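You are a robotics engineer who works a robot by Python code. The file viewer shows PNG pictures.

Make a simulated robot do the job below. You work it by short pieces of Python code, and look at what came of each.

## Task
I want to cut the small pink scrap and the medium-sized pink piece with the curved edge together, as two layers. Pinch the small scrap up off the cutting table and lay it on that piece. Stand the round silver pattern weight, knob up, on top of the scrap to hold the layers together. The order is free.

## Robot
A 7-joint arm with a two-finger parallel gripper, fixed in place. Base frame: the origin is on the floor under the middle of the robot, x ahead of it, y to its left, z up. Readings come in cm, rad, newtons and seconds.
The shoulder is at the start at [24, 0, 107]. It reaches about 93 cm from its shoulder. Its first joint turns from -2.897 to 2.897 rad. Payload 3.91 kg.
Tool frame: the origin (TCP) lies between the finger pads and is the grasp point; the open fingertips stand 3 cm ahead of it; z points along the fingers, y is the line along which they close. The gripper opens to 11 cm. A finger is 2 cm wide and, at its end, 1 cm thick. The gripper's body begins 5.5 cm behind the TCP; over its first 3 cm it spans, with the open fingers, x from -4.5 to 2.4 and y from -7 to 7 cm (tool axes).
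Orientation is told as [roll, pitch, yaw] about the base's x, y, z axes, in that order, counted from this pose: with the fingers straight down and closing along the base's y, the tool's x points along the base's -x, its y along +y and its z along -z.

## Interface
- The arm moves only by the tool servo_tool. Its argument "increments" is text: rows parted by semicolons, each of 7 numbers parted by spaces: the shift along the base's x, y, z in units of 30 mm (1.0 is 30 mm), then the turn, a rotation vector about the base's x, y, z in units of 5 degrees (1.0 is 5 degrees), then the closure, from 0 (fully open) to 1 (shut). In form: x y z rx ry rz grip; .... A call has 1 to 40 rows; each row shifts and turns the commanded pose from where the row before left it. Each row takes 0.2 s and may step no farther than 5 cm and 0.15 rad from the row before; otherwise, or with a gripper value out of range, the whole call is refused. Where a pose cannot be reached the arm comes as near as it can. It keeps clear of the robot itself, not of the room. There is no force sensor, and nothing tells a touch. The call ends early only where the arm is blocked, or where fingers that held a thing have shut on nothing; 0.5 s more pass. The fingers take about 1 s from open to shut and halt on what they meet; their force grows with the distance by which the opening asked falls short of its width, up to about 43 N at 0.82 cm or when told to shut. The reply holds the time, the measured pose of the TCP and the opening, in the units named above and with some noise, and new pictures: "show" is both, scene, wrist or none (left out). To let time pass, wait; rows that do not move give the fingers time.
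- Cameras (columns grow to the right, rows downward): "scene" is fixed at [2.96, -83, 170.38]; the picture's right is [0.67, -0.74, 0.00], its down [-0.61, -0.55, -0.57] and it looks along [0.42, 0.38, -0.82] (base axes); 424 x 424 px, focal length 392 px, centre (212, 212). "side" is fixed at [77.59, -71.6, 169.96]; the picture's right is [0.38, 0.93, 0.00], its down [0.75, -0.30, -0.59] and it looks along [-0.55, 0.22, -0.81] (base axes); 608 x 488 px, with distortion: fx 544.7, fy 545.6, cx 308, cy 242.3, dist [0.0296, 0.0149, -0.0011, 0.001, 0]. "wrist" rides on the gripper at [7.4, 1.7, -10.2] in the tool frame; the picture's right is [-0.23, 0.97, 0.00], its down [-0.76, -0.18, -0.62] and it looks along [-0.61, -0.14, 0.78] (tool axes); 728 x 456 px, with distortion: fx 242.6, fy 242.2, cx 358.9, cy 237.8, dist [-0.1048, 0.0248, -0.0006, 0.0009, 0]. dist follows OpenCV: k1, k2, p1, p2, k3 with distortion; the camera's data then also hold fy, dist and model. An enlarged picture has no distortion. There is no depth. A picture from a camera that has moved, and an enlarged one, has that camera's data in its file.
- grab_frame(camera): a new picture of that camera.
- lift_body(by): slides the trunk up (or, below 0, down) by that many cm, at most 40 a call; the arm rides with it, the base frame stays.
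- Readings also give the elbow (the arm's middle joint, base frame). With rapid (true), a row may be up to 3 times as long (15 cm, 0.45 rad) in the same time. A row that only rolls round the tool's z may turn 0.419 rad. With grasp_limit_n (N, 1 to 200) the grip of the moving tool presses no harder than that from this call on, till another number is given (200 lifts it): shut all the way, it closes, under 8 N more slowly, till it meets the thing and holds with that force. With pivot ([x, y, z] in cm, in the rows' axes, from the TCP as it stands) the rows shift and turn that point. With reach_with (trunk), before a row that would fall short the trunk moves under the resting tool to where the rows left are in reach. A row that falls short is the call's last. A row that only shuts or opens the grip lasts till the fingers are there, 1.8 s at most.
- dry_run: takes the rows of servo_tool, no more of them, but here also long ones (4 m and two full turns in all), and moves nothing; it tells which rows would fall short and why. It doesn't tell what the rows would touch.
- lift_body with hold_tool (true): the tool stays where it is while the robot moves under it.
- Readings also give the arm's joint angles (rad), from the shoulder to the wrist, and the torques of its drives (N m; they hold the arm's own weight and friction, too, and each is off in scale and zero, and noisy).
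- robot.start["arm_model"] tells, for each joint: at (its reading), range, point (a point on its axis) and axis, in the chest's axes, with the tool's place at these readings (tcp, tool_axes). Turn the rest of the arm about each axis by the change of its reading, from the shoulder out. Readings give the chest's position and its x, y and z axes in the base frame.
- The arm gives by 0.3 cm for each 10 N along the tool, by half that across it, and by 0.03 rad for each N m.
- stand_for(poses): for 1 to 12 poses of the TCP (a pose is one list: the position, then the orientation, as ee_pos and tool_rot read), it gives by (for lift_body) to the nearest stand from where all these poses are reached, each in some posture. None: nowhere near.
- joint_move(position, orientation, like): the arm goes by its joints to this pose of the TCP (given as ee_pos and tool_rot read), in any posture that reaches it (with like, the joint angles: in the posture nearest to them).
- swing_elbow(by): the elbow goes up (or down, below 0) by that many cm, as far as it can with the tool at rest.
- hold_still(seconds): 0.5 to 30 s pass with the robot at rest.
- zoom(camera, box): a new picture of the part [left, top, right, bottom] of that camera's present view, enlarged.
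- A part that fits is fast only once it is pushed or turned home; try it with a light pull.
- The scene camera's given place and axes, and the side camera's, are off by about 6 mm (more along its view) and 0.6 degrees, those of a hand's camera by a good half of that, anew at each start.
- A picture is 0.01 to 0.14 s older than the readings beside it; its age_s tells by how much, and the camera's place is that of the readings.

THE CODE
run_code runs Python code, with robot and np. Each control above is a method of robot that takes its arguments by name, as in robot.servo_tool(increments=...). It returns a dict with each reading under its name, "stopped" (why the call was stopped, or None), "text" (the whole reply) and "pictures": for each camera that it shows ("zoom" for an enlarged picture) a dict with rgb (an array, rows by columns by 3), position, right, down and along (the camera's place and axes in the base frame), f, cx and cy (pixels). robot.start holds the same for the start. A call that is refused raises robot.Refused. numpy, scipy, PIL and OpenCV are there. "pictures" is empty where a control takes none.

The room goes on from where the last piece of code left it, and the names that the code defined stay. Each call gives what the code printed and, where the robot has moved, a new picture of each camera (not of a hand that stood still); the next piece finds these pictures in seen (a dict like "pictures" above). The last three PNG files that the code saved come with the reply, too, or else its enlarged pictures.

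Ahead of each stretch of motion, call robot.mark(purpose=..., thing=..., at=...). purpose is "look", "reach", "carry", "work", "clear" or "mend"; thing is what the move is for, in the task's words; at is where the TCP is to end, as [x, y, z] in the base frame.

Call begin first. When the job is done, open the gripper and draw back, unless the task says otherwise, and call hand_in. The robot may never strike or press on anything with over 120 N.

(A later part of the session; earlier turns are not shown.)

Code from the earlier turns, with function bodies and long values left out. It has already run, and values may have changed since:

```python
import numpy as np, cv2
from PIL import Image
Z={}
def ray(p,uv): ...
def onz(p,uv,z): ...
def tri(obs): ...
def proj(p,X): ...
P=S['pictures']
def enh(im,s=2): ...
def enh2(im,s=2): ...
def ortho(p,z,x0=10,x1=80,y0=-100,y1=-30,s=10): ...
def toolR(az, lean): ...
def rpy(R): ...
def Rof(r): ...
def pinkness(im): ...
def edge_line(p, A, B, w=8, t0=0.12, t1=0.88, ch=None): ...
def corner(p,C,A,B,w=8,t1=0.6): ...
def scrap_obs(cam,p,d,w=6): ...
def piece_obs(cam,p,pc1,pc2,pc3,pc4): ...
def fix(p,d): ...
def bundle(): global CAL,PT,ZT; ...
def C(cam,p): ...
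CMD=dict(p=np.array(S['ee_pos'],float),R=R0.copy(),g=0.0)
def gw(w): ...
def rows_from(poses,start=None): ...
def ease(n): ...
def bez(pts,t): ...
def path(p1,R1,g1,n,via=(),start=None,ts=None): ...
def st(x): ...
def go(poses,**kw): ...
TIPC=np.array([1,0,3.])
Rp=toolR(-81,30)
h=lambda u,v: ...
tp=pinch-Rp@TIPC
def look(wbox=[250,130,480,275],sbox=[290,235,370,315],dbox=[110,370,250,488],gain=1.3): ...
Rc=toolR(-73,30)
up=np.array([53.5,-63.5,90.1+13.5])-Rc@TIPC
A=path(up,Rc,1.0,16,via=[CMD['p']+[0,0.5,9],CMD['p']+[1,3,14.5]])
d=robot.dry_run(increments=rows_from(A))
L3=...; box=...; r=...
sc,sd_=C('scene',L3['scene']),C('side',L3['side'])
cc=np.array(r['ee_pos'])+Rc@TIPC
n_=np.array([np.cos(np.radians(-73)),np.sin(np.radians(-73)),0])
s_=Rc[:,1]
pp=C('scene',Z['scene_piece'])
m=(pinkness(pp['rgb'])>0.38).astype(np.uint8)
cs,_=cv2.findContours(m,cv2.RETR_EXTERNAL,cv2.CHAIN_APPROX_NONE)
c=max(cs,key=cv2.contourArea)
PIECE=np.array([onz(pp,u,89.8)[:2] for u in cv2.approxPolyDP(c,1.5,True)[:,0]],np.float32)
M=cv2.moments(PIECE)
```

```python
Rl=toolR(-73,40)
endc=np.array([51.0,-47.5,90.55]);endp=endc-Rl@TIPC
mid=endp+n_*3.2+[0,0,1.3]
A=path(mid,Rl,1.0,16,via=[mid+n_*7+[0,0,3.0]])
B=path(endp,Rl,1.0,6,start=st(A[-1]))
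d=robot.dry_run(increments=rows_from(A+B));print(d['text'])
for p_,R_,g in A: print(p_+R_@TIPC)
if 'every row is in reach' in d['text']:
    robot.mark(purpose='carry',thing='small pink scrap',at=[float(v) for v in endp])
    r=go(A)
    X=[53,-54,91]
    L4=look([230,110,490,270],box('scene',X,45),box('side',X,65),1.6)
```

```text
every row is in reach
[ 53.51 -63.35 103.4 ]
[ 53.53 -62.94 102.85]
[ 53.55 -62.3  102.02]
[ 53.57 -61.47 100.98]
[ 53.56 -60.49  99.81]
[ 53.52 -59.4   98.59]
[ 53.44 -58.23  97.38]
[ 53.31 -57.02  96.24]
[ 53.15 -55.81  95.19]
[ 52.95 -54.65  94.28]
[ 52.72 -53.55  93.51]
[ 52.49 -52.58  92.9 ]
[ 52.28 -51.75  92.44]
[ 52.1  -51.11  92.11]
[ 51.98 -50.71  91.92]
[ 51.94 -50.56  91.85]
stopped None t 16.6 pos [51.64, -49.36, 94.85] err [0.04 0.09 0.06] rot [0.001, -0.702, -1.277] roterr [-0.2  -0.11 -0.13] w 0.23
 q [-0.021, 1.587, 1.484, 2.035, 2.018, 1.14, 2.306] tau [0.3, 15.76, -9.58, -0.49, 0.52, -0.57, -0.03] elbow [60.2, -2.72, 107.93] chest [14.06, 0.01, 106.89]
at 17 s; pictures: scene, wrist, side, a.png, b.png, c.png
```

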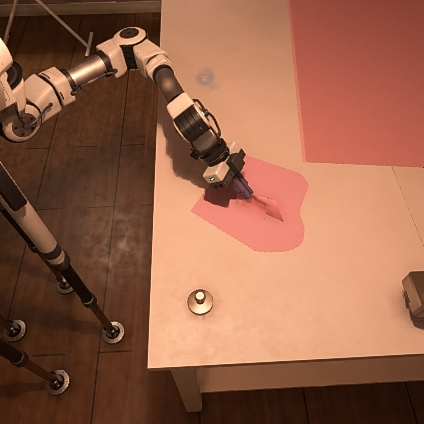

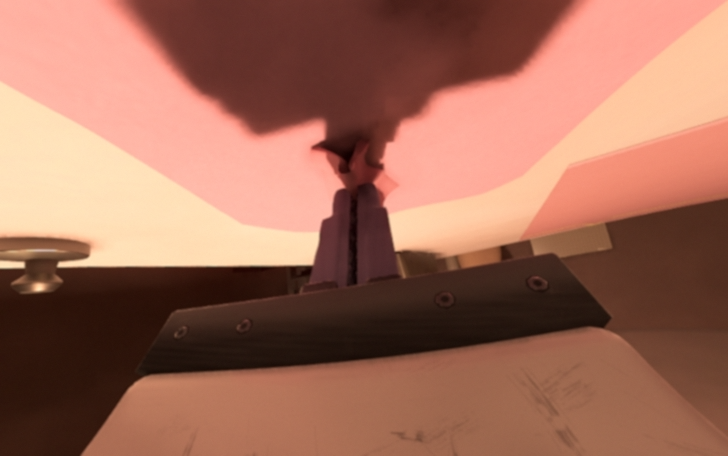

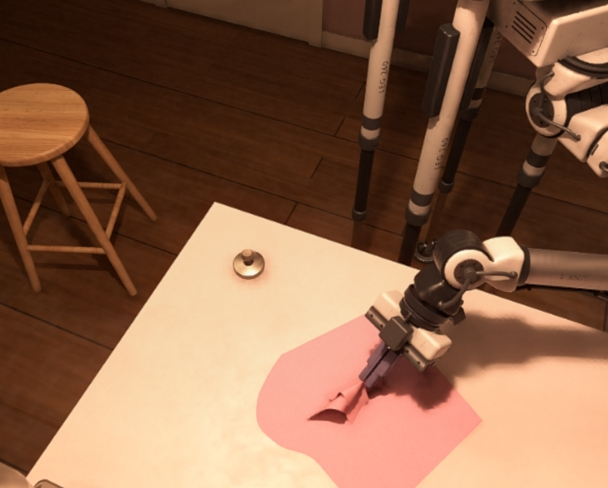

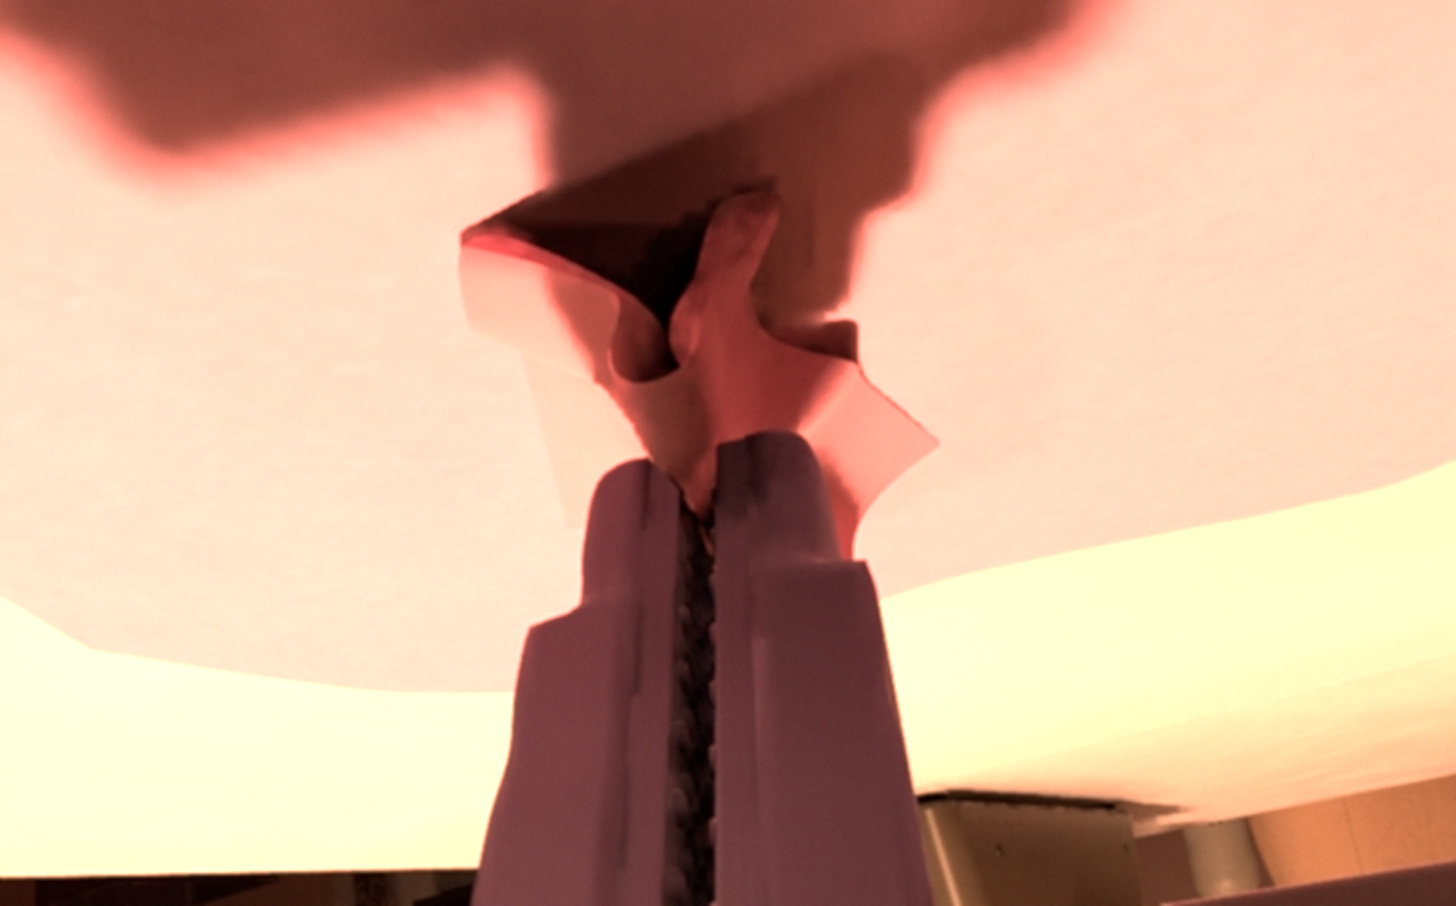

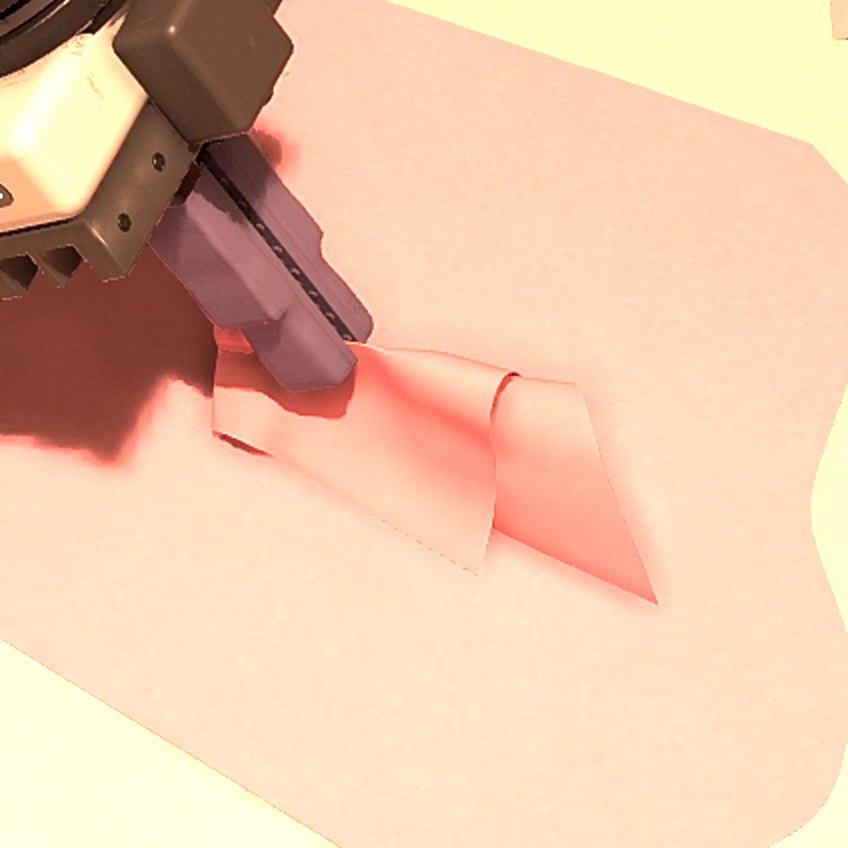

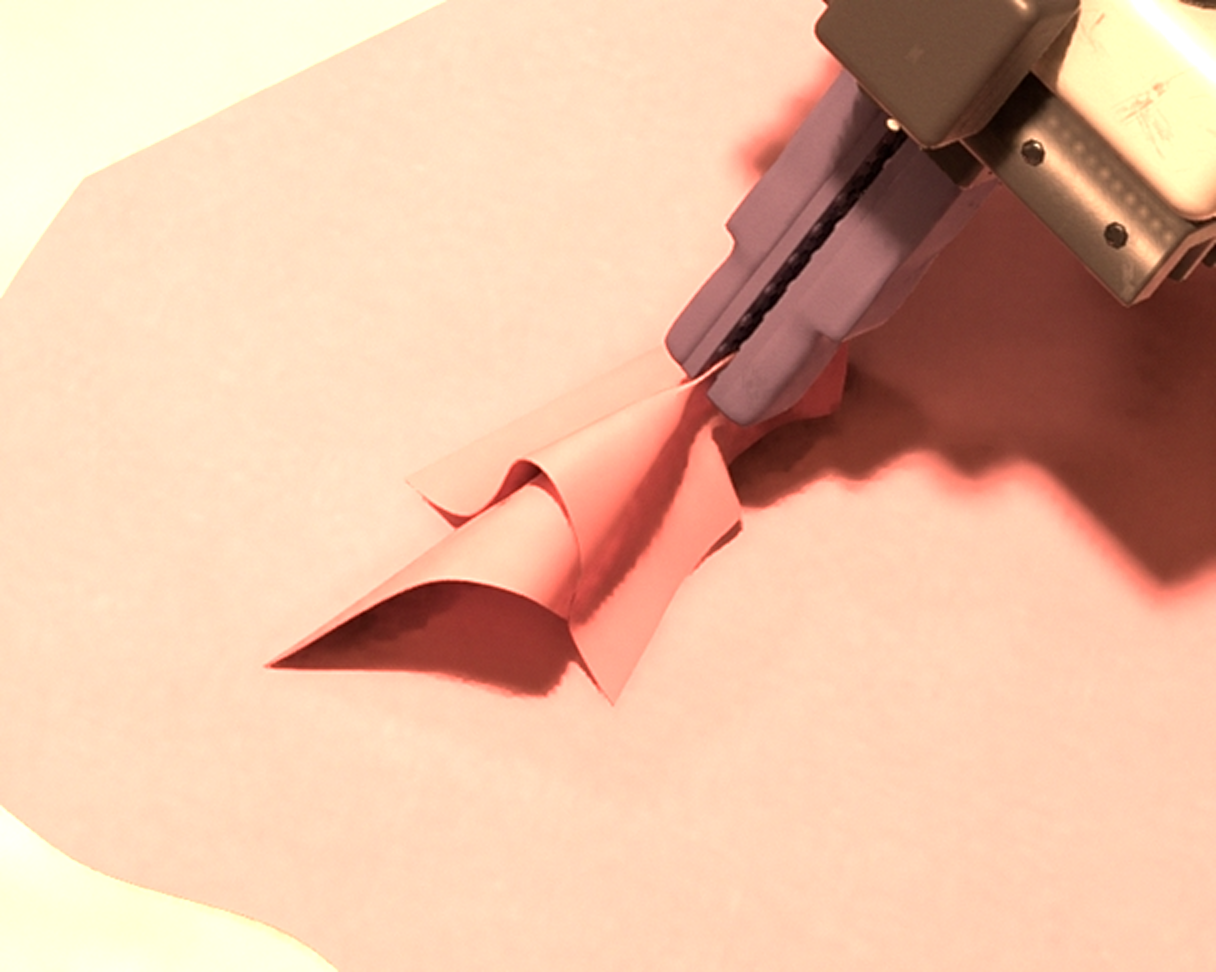

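```python
cc=np.array(r['ee_pos'])+Rl@TIPC
w4=C('wrist',L4['wrist'])
loc=lambda X:np.array([(X-cc)@s_,(X-cc)@n_,X[2]])
for n,u in [('f2',(768,190)),('f1',(465,238)),('hid',(857,322))]: print(n,loc(onz(w4,h(*u),90.0)))
print('c2',loc(tri([(w4,h(938,442)),(C('side',L4['side']),h(613,706))])[0]))
print('hid',loc(tri([(w4,h(857,322)),(C('side',L4['side']),h(692,575))])[0]),tri([(w4,h(857,322)),(C('side',L4['side']),h(692,575))])[1])
print('c1',loc(tri([(C('scene',L4['scene']),h(477,576)),(C('side',L4['side']),h(406,481))])[0]))
print('tip',loc(tri([(C('scene',L4['scene']),h(658,604)),(C('side',L4['side']),h(265,667))])[0]))
print('f1',loc(tri([(C('scene',L4['scene']),h(213,431)),(w4,h(462,240))])[0]))
Image.fromarray(enh(255*(L4['wrist']['rgb']/255.)**0.7)).save('a.png')
```

```text
f2 [ 1.26 -1.27 90.  ]
f1 [-1.81 -1.69 90.  ]
hid [ 1.96  1.79 90.  ]
c2 [ 2.93  6.15 89.96]
hid [ 1.93  3.02 89.36] [0.06087776107286576, 0.060877761072860144]
c1 [-3.11  6.32 89.78]
tip [-1.98 10.91 89.87]
f1 [-1.87 -1.71 90.  ]
at 17 s; pictures: a.png
```

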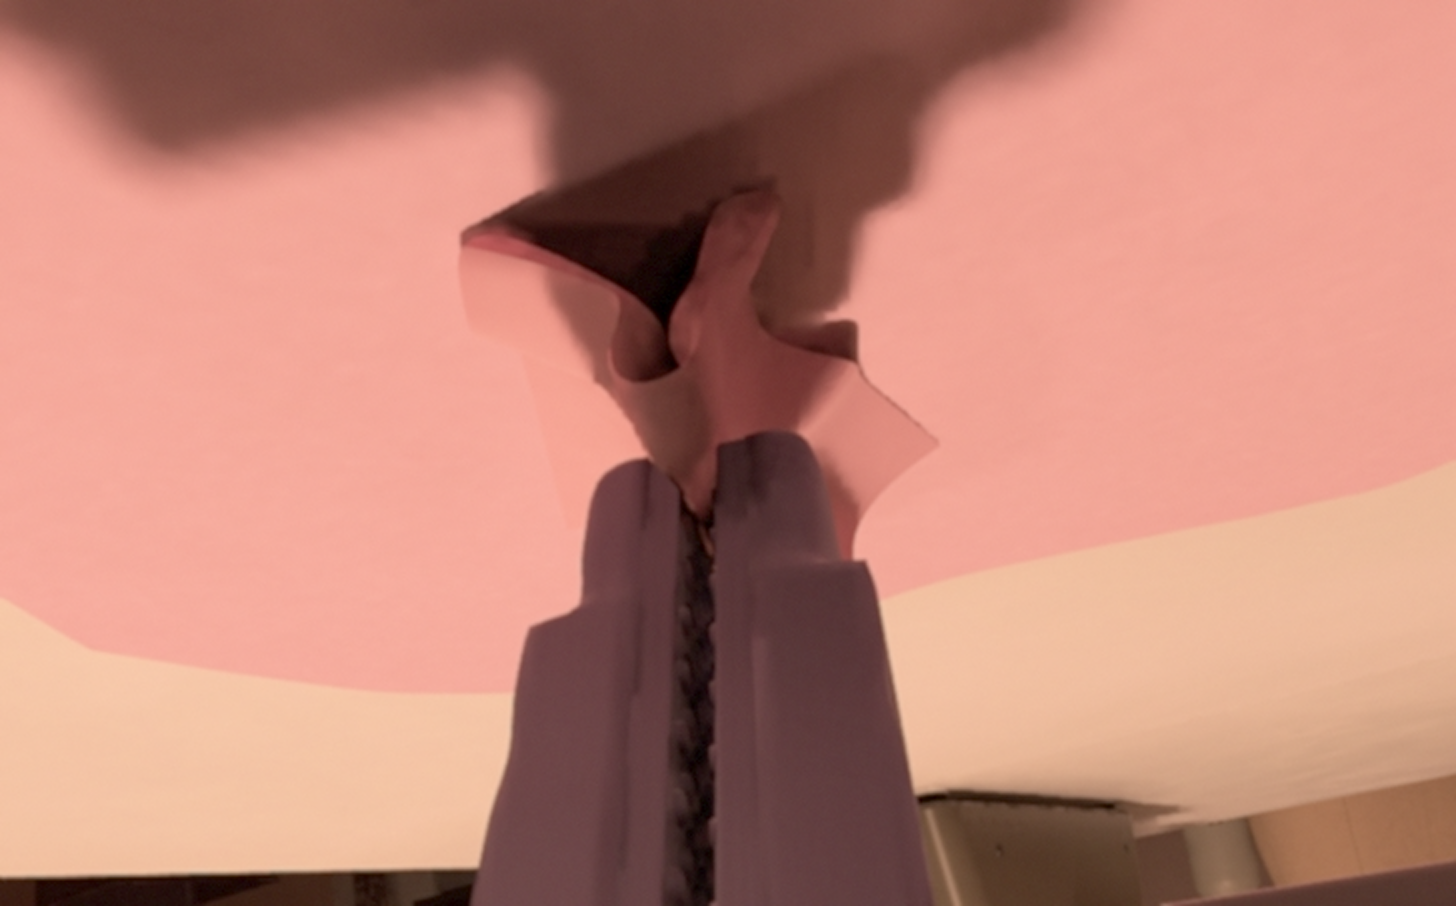

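```python
Rl2=toolR(-73,33)
endc=np.array([51.94,-50.56,0])-n_*2.8-s_*0.6;endc[2]=90.15
endp=endc-Rl2@TIPC
B=path(endp,Rl2,1.0,8,via=[endp+[0,0,0.9]+n_*0.3])
robot.mark(purpose='carry',thing='small pink scrap',at=[float(v) for v in endp])
r=go(B)
X=[52,-52,91]
L5=look([230,110,490,270],box('scene',X,45),box('side',X,65),1.15)
print(np.array(r['ee_pos'])+Rof(r['tool_rot'])@TIPC)
```

```text
stopped None t 18.9 pos [50.4, -47.17, 93.37] err [0.08 0.13 0.16] rot [-0.006, -0.575, -1.278] roterr [-0.03  0.29 -0.41] w 0.23
 q [-0.021, 1.59, 1.489, 2.049, 1.92, 1.218, 2.328] tau [0.18, 15.85, -9.27, 0.11, 0.39, -0.42, -0.1] elbow [60.1, -2.52, 108.05] chest [14.0, 0.06, 107.18]
[ 50.61 -47.93  90.31]
at 19 s; pictures: scene, wrist, side, a.png, b.png, c.png
```

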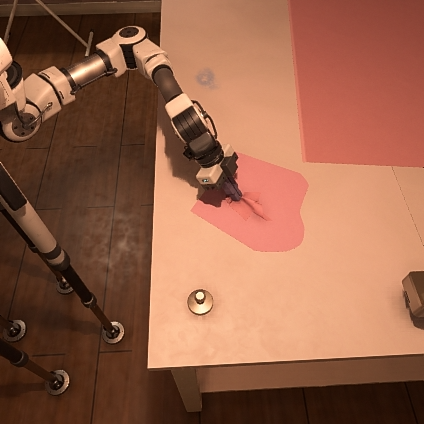

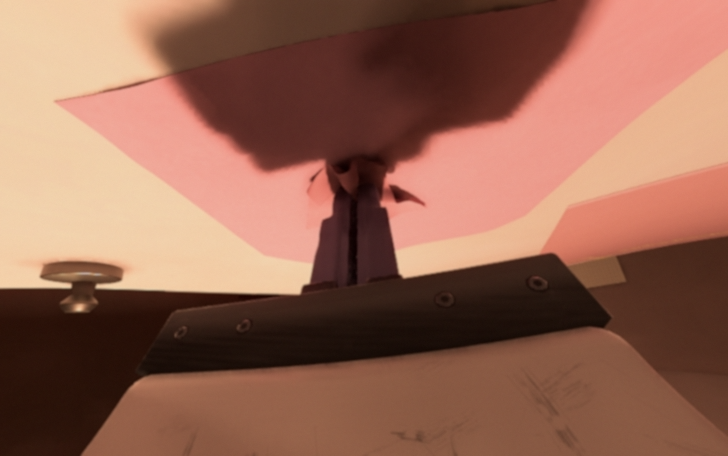

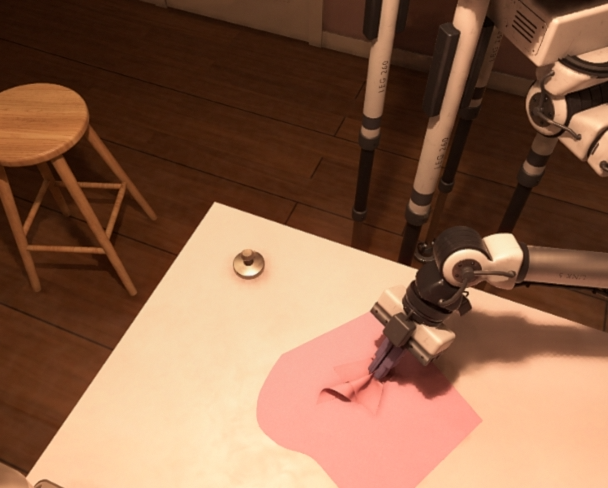

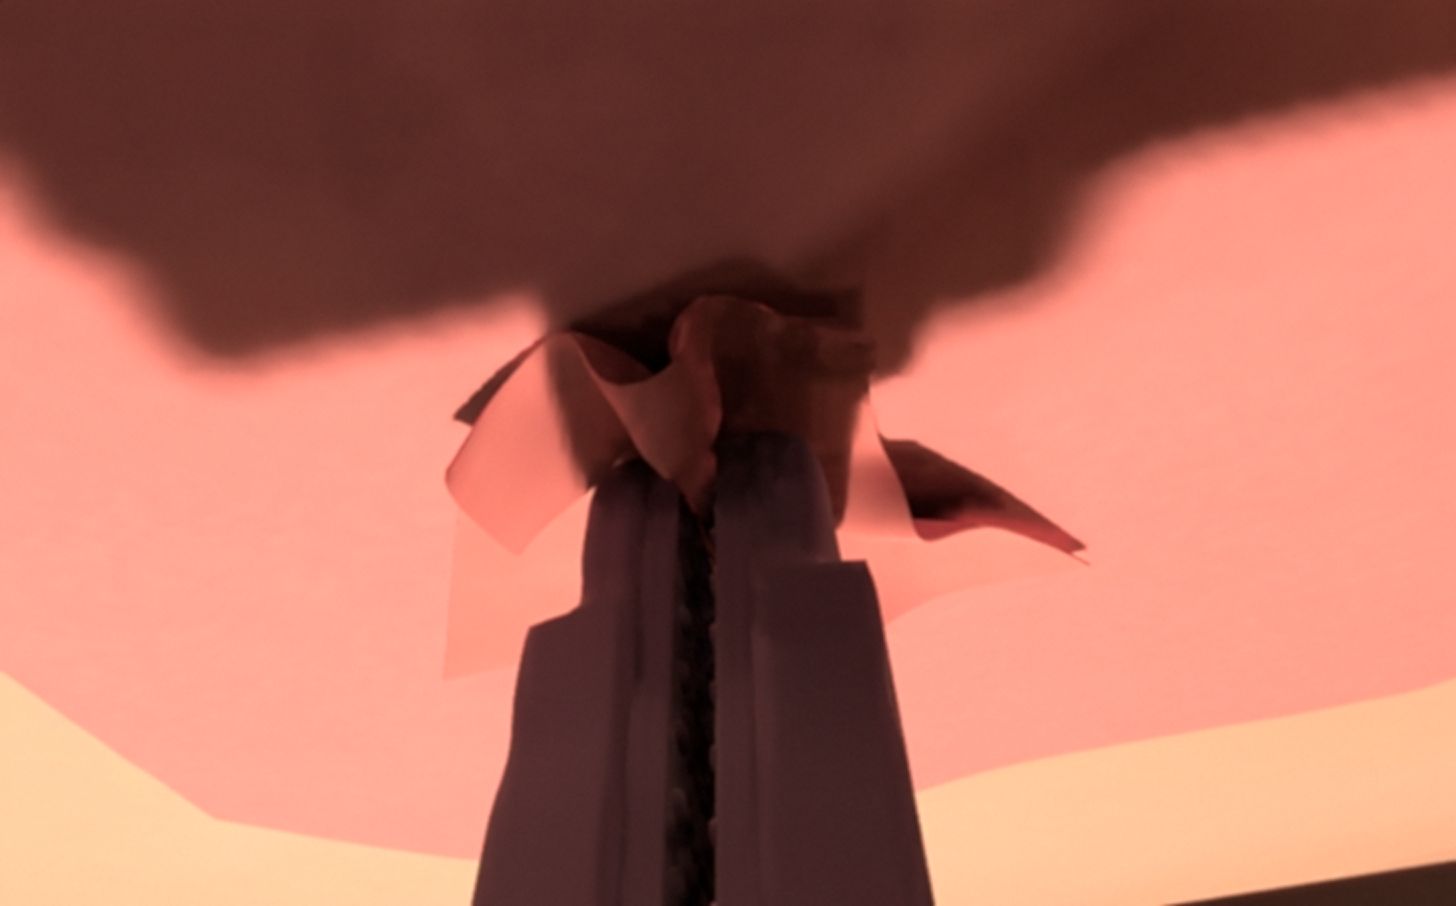

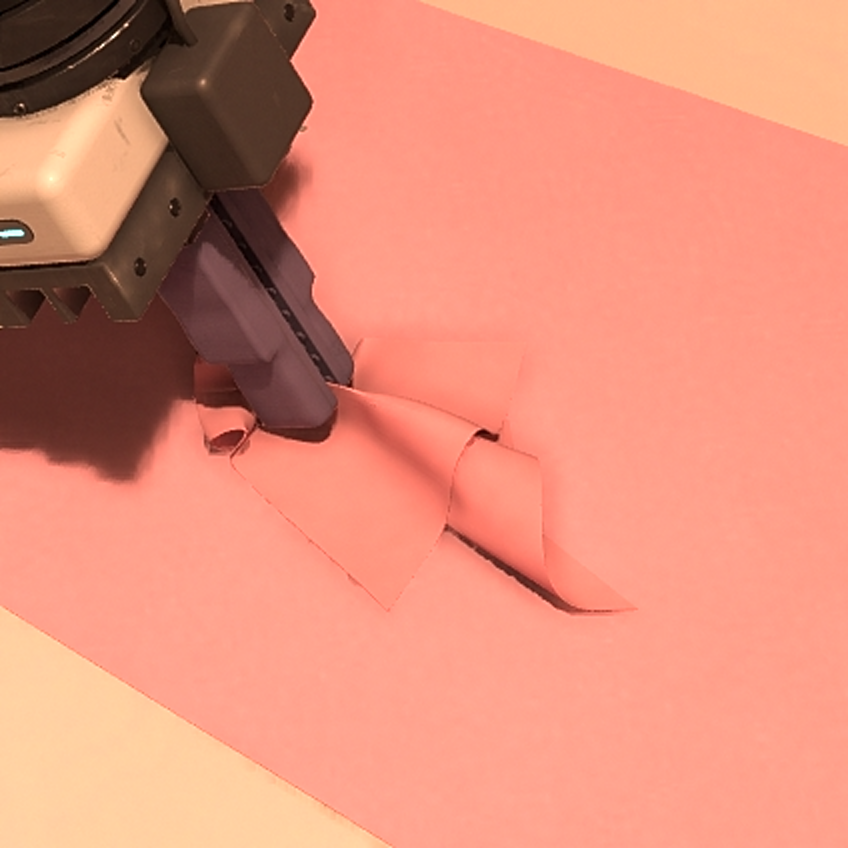

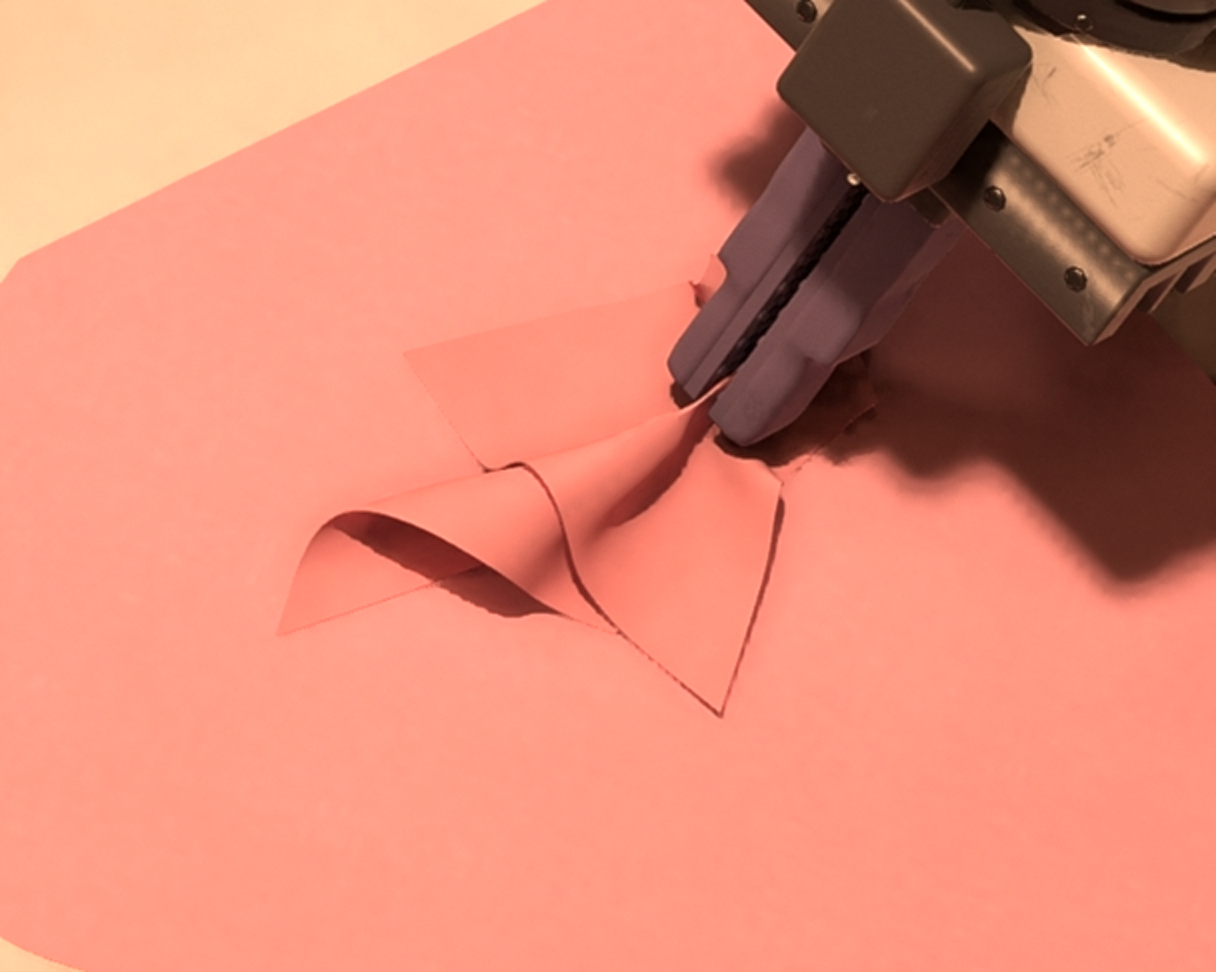

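```python
p1=CMD['p']+s_*2.3+[0,0,0.08]
robot.mark(purpose='carry',thing='small pink scrap',at=[float(v) for v in p1])
r=go(path(p1,Rl2,1.0,5,via=[CMD['p']+s_*0.8+[0,0,0.25]]))
X=[53.5,-51.5,91]
L6=look([230,110,490,270],box('scene',X,45),box('side',X,65),1.15)
print(np.array(r['ee_pos'])+Rof(r['tool_rot'])@TIPC)
```

```text
stopped None t 20.5 pos [52.66, -46.42, 93.5] err [0.15 0.2  0.21] rot [-0.006, -0.575, -1.278] roterr [-0.03  0.29 -0.41] w 0.23
 q [-0.061, 1.587, 1.489, 2.025, 1.895, 1.197, 2.393] tau [0.04, 15.9, -9.79, -0.7, 0.48, -0.56, -0.05] elbow [60.04, -1.6, 107.72] chest [14.0, 0.06, 107.18]
[ 52.87 -47.18  90.44]
at 21 s; pictures: scene, wrist, side, a.png, b.png, c.png
```

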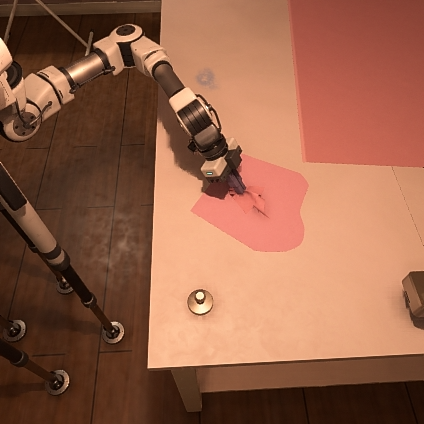

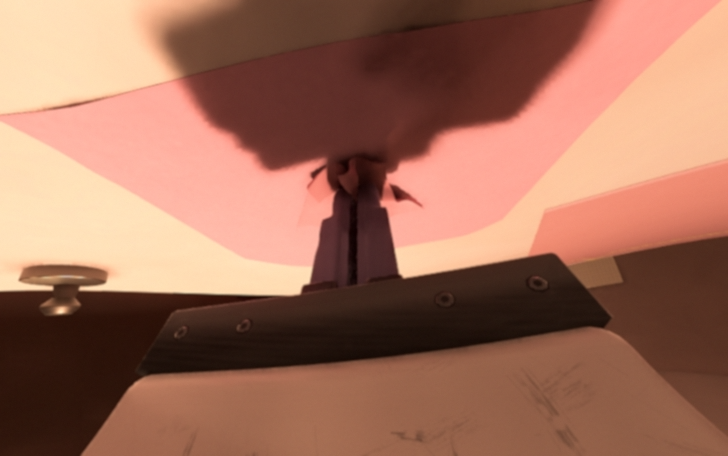

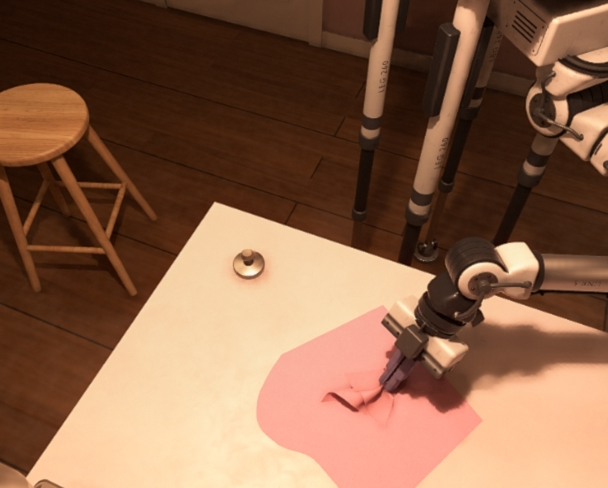

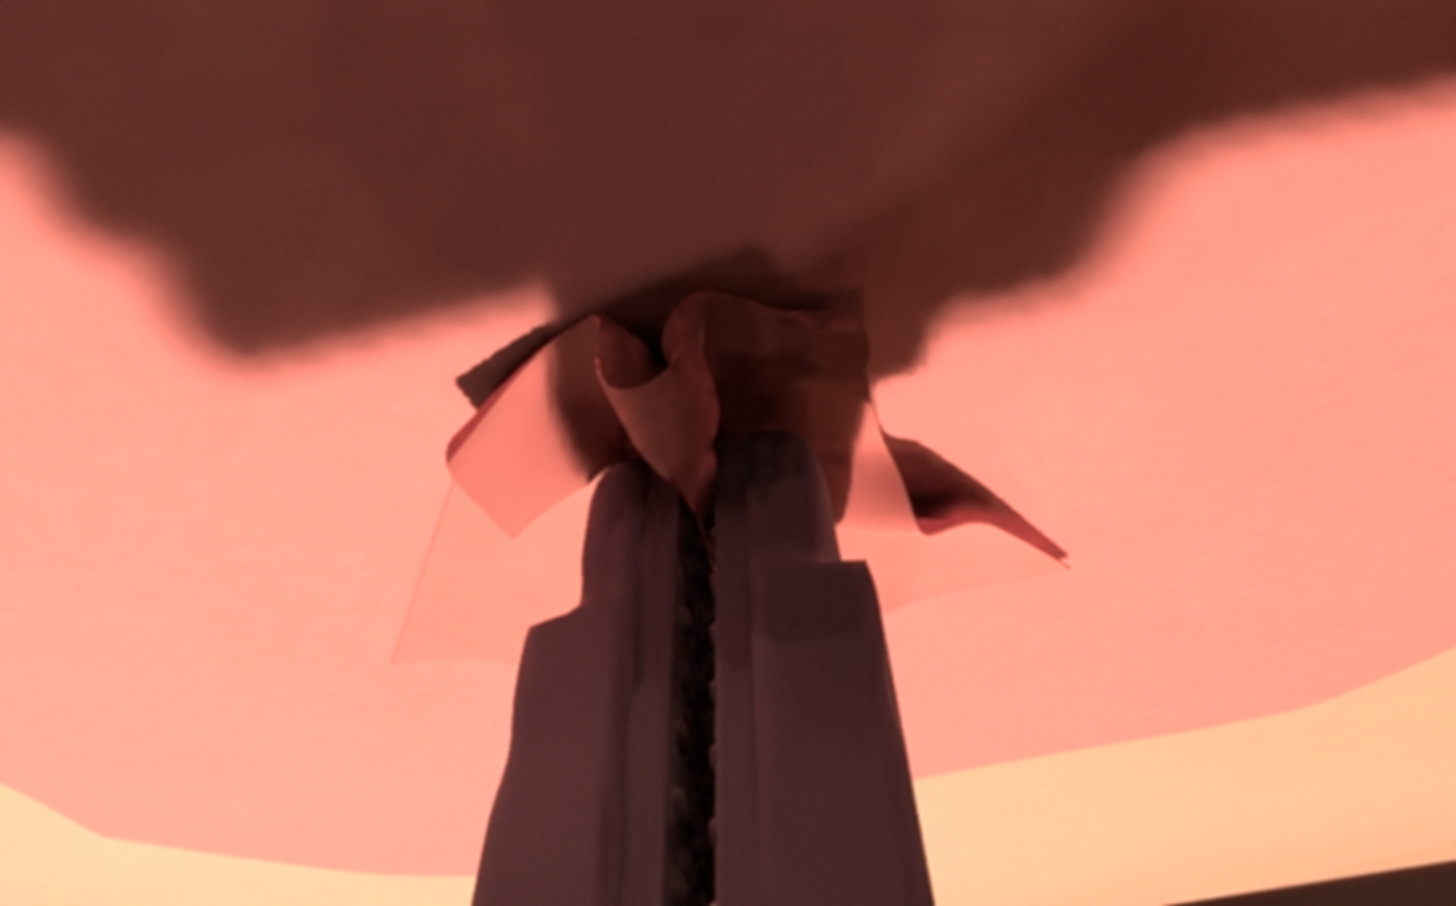

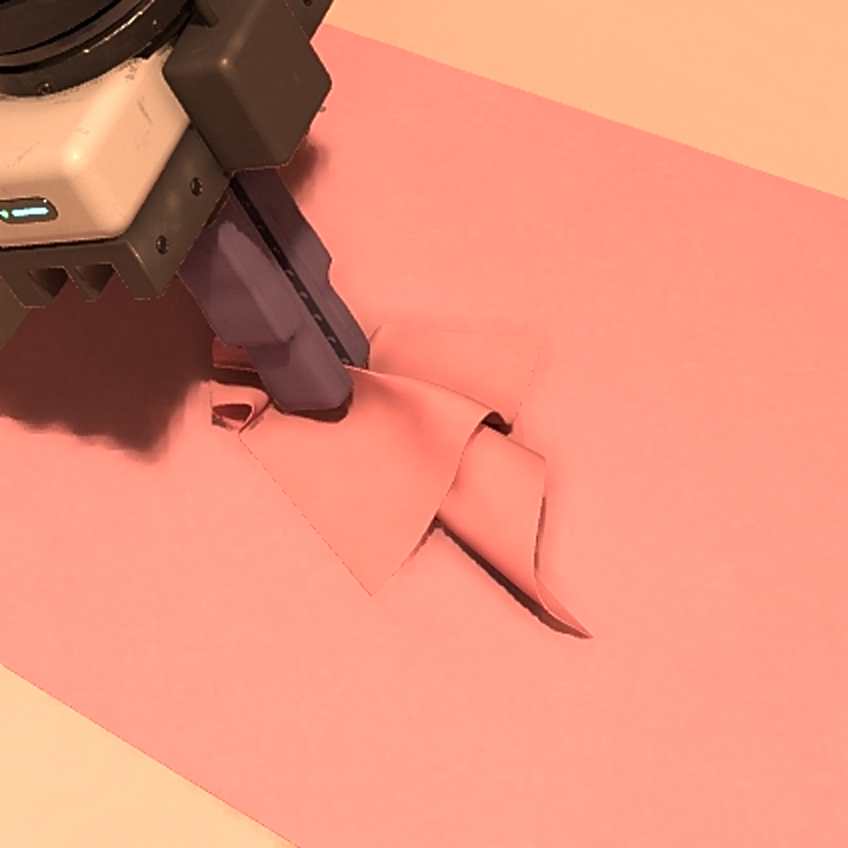

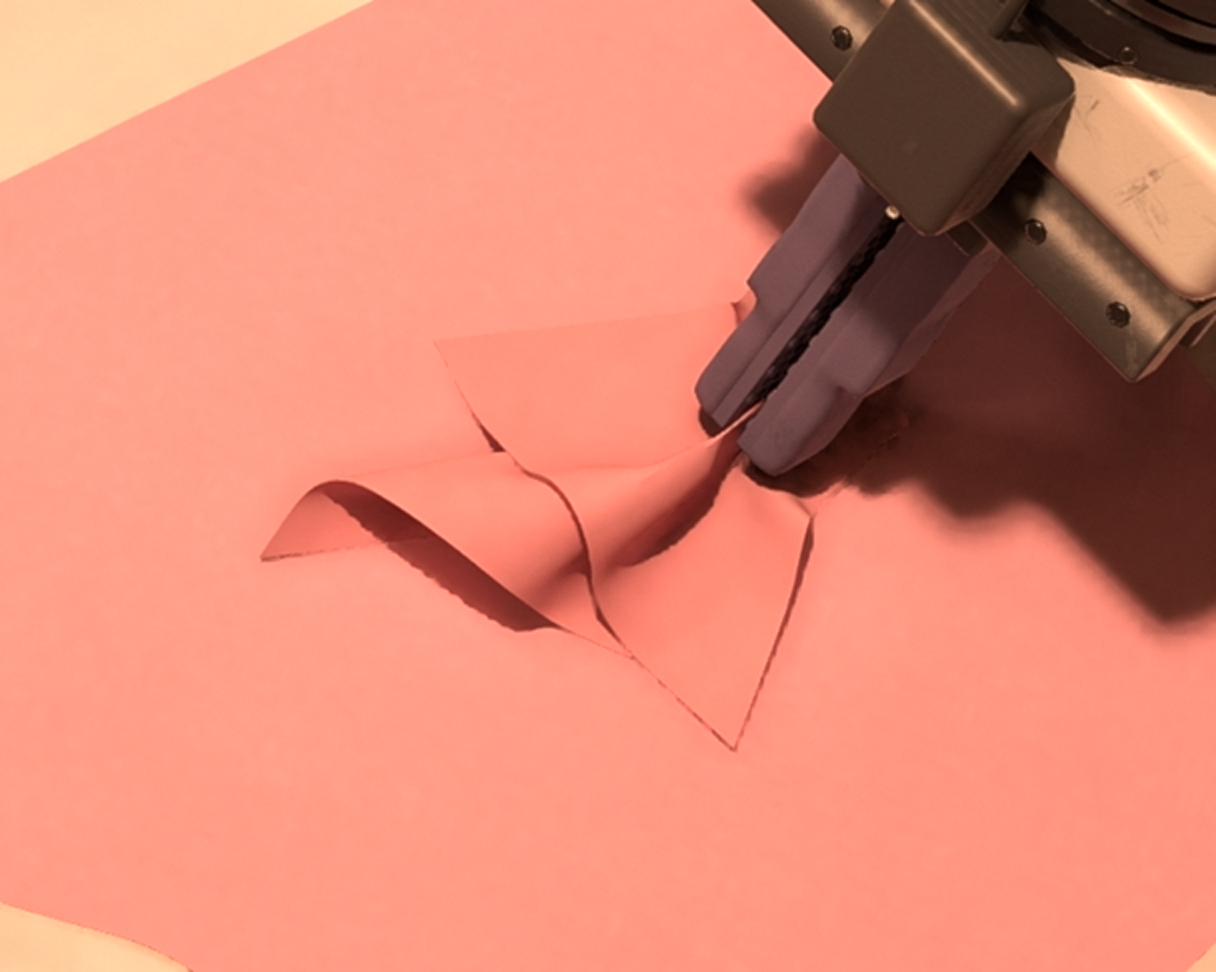

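```python
p0=CMD['p'].copy()
seq=[(0.25,0,0),(0.7,-0.05,0),(1.1,-0.2,0),(1.3,-0.33,0.7),(1.55,-0.36,1.5),(1.9,-0.36,2.3),(2.3,-0.36,3.0),(2.65,-0.36,3.6),(2.9,-0.36,3.9),(3.0,-0.36,3.9)]
A=[(p0+s_*a+[0,0,b],Rl2,gw(w)) for a,b,w in seq]
robot.mark(purpose='clear',thing='small pink scrap',at=[float(v) for v in A[-1][0]])
r=go(A)
X=[55.5,-51,91]
L7=look([230,110,490,270],box('scene',X,45),box('side',X,65),1.15)
print(np.array(r['ee_pos'])+Rof(r['tool_rot'])@TIPC)
```

```text
stopped None t 23.0 pos [55.61, -45.64, 93.21] err [0.23 0.11 0.28] rot [-0.005, -0.578, -1.273] roterr [-0.18  0.2  -0.09] w 3.94
 q [-0.106, 1.578, 1.492, 1.995, 1.878, 1.169, 2.468] tau [-0.47, 15.41, -7.36, -0.6, 0.24, -0.03, 0.04] elbow [60.25, 0.41, 107.58] chest [13.98, 0.08, 107.18]
[ 55.83 -46.41  90.15]
at 23 s; pictures: scene, wrist, side, a.png, b.png, c.png
```

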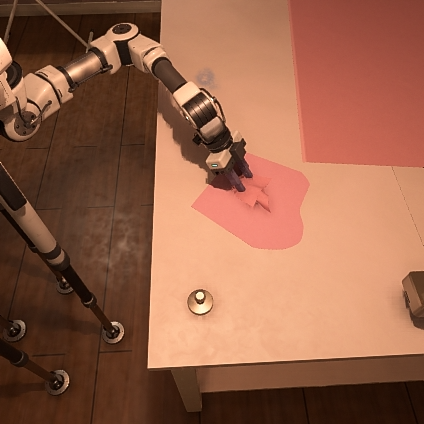

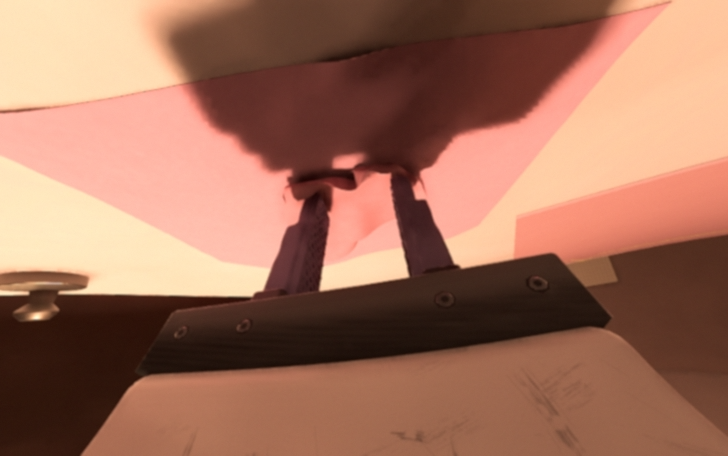

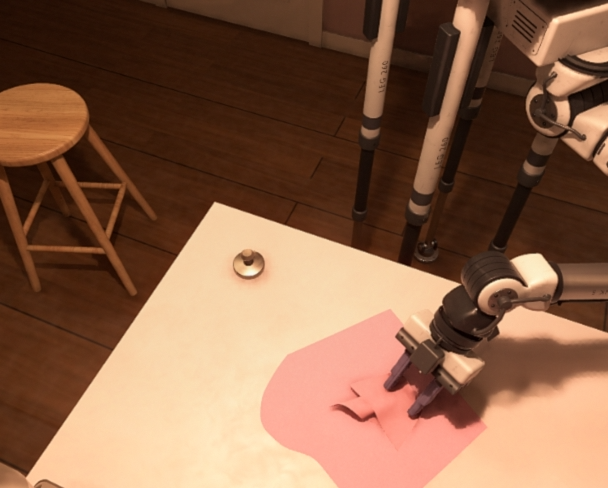

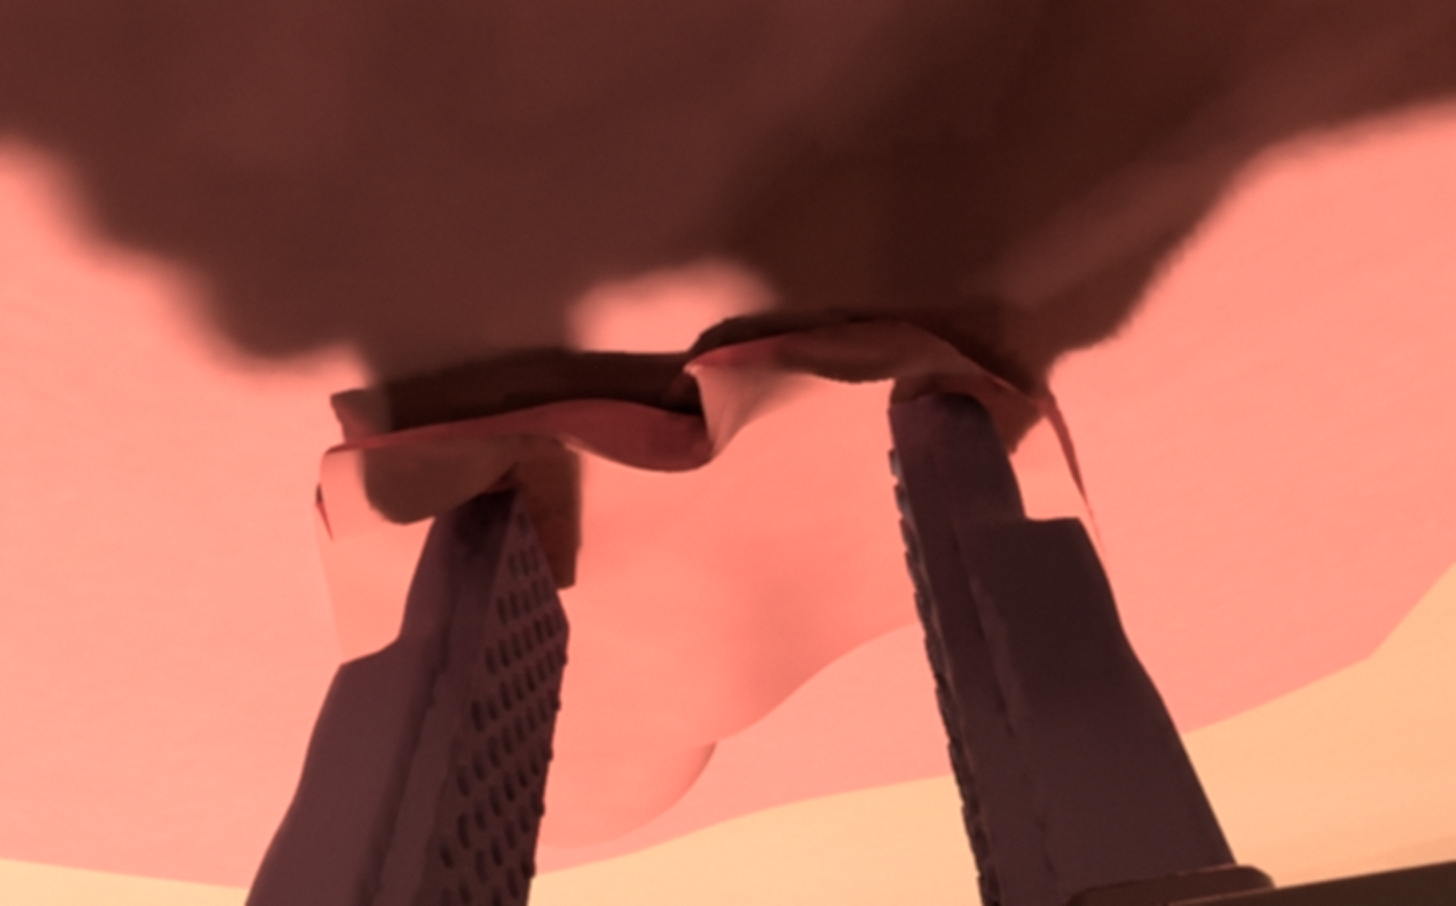

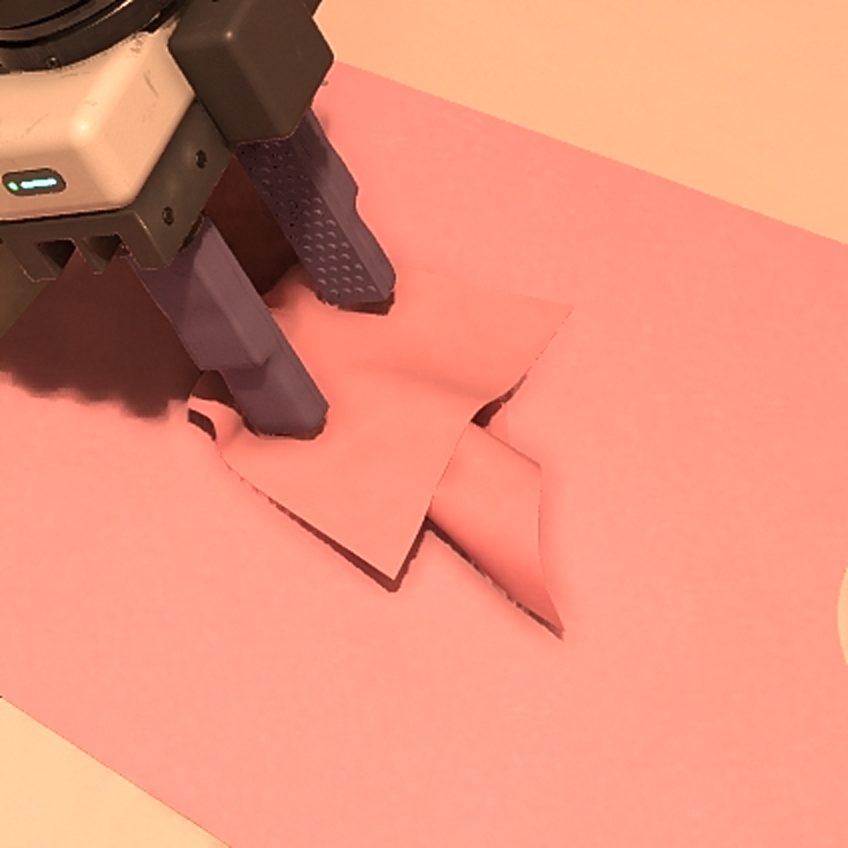

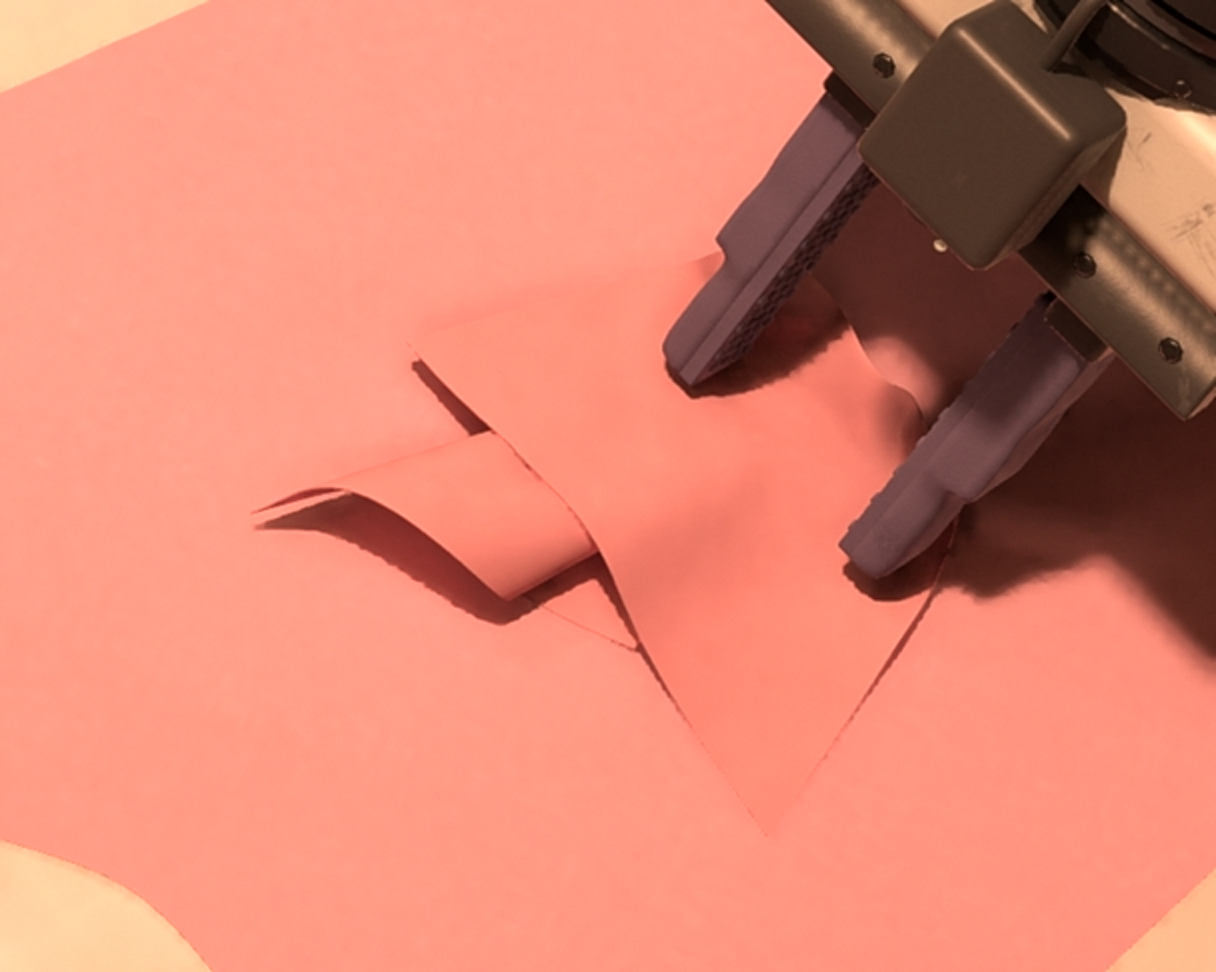

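```python
p1=CMD['p']+[-0.5,0.3,5.5]
robot.mark(purpose='clear',thing='small pink scrap',at=[float(v) for v in p1])
r=go(path(p1,toolR(-73,28),CMD['g'],6,via=[CMD['p']+[0,0,2.5]]))
L8=look([230,60,490,220],box('scene',X,45),box('side',X,65),1.15)
```

```text
stopped None t 24.6 pos [54.92, -45.35, 98.65] err [0.04 0.1  0.22] rot [0.003, -0.487, -1.278] roterr [ 0.14 -0.12 -0.14] w 3.94
 q [-0.063, 1.677, 1.388, 1.929, 1.691, 1.304, 2.512] tau [0.64, 17.1, -10.23, -1.05, 0.25, -0.44, -0.02] elbow [59.97, -1.26, 111.6] chest [14.0, -0.02, 107.02]
at 25 s; pictures: scene, wrist, side, a.png, b.png, c.png
```

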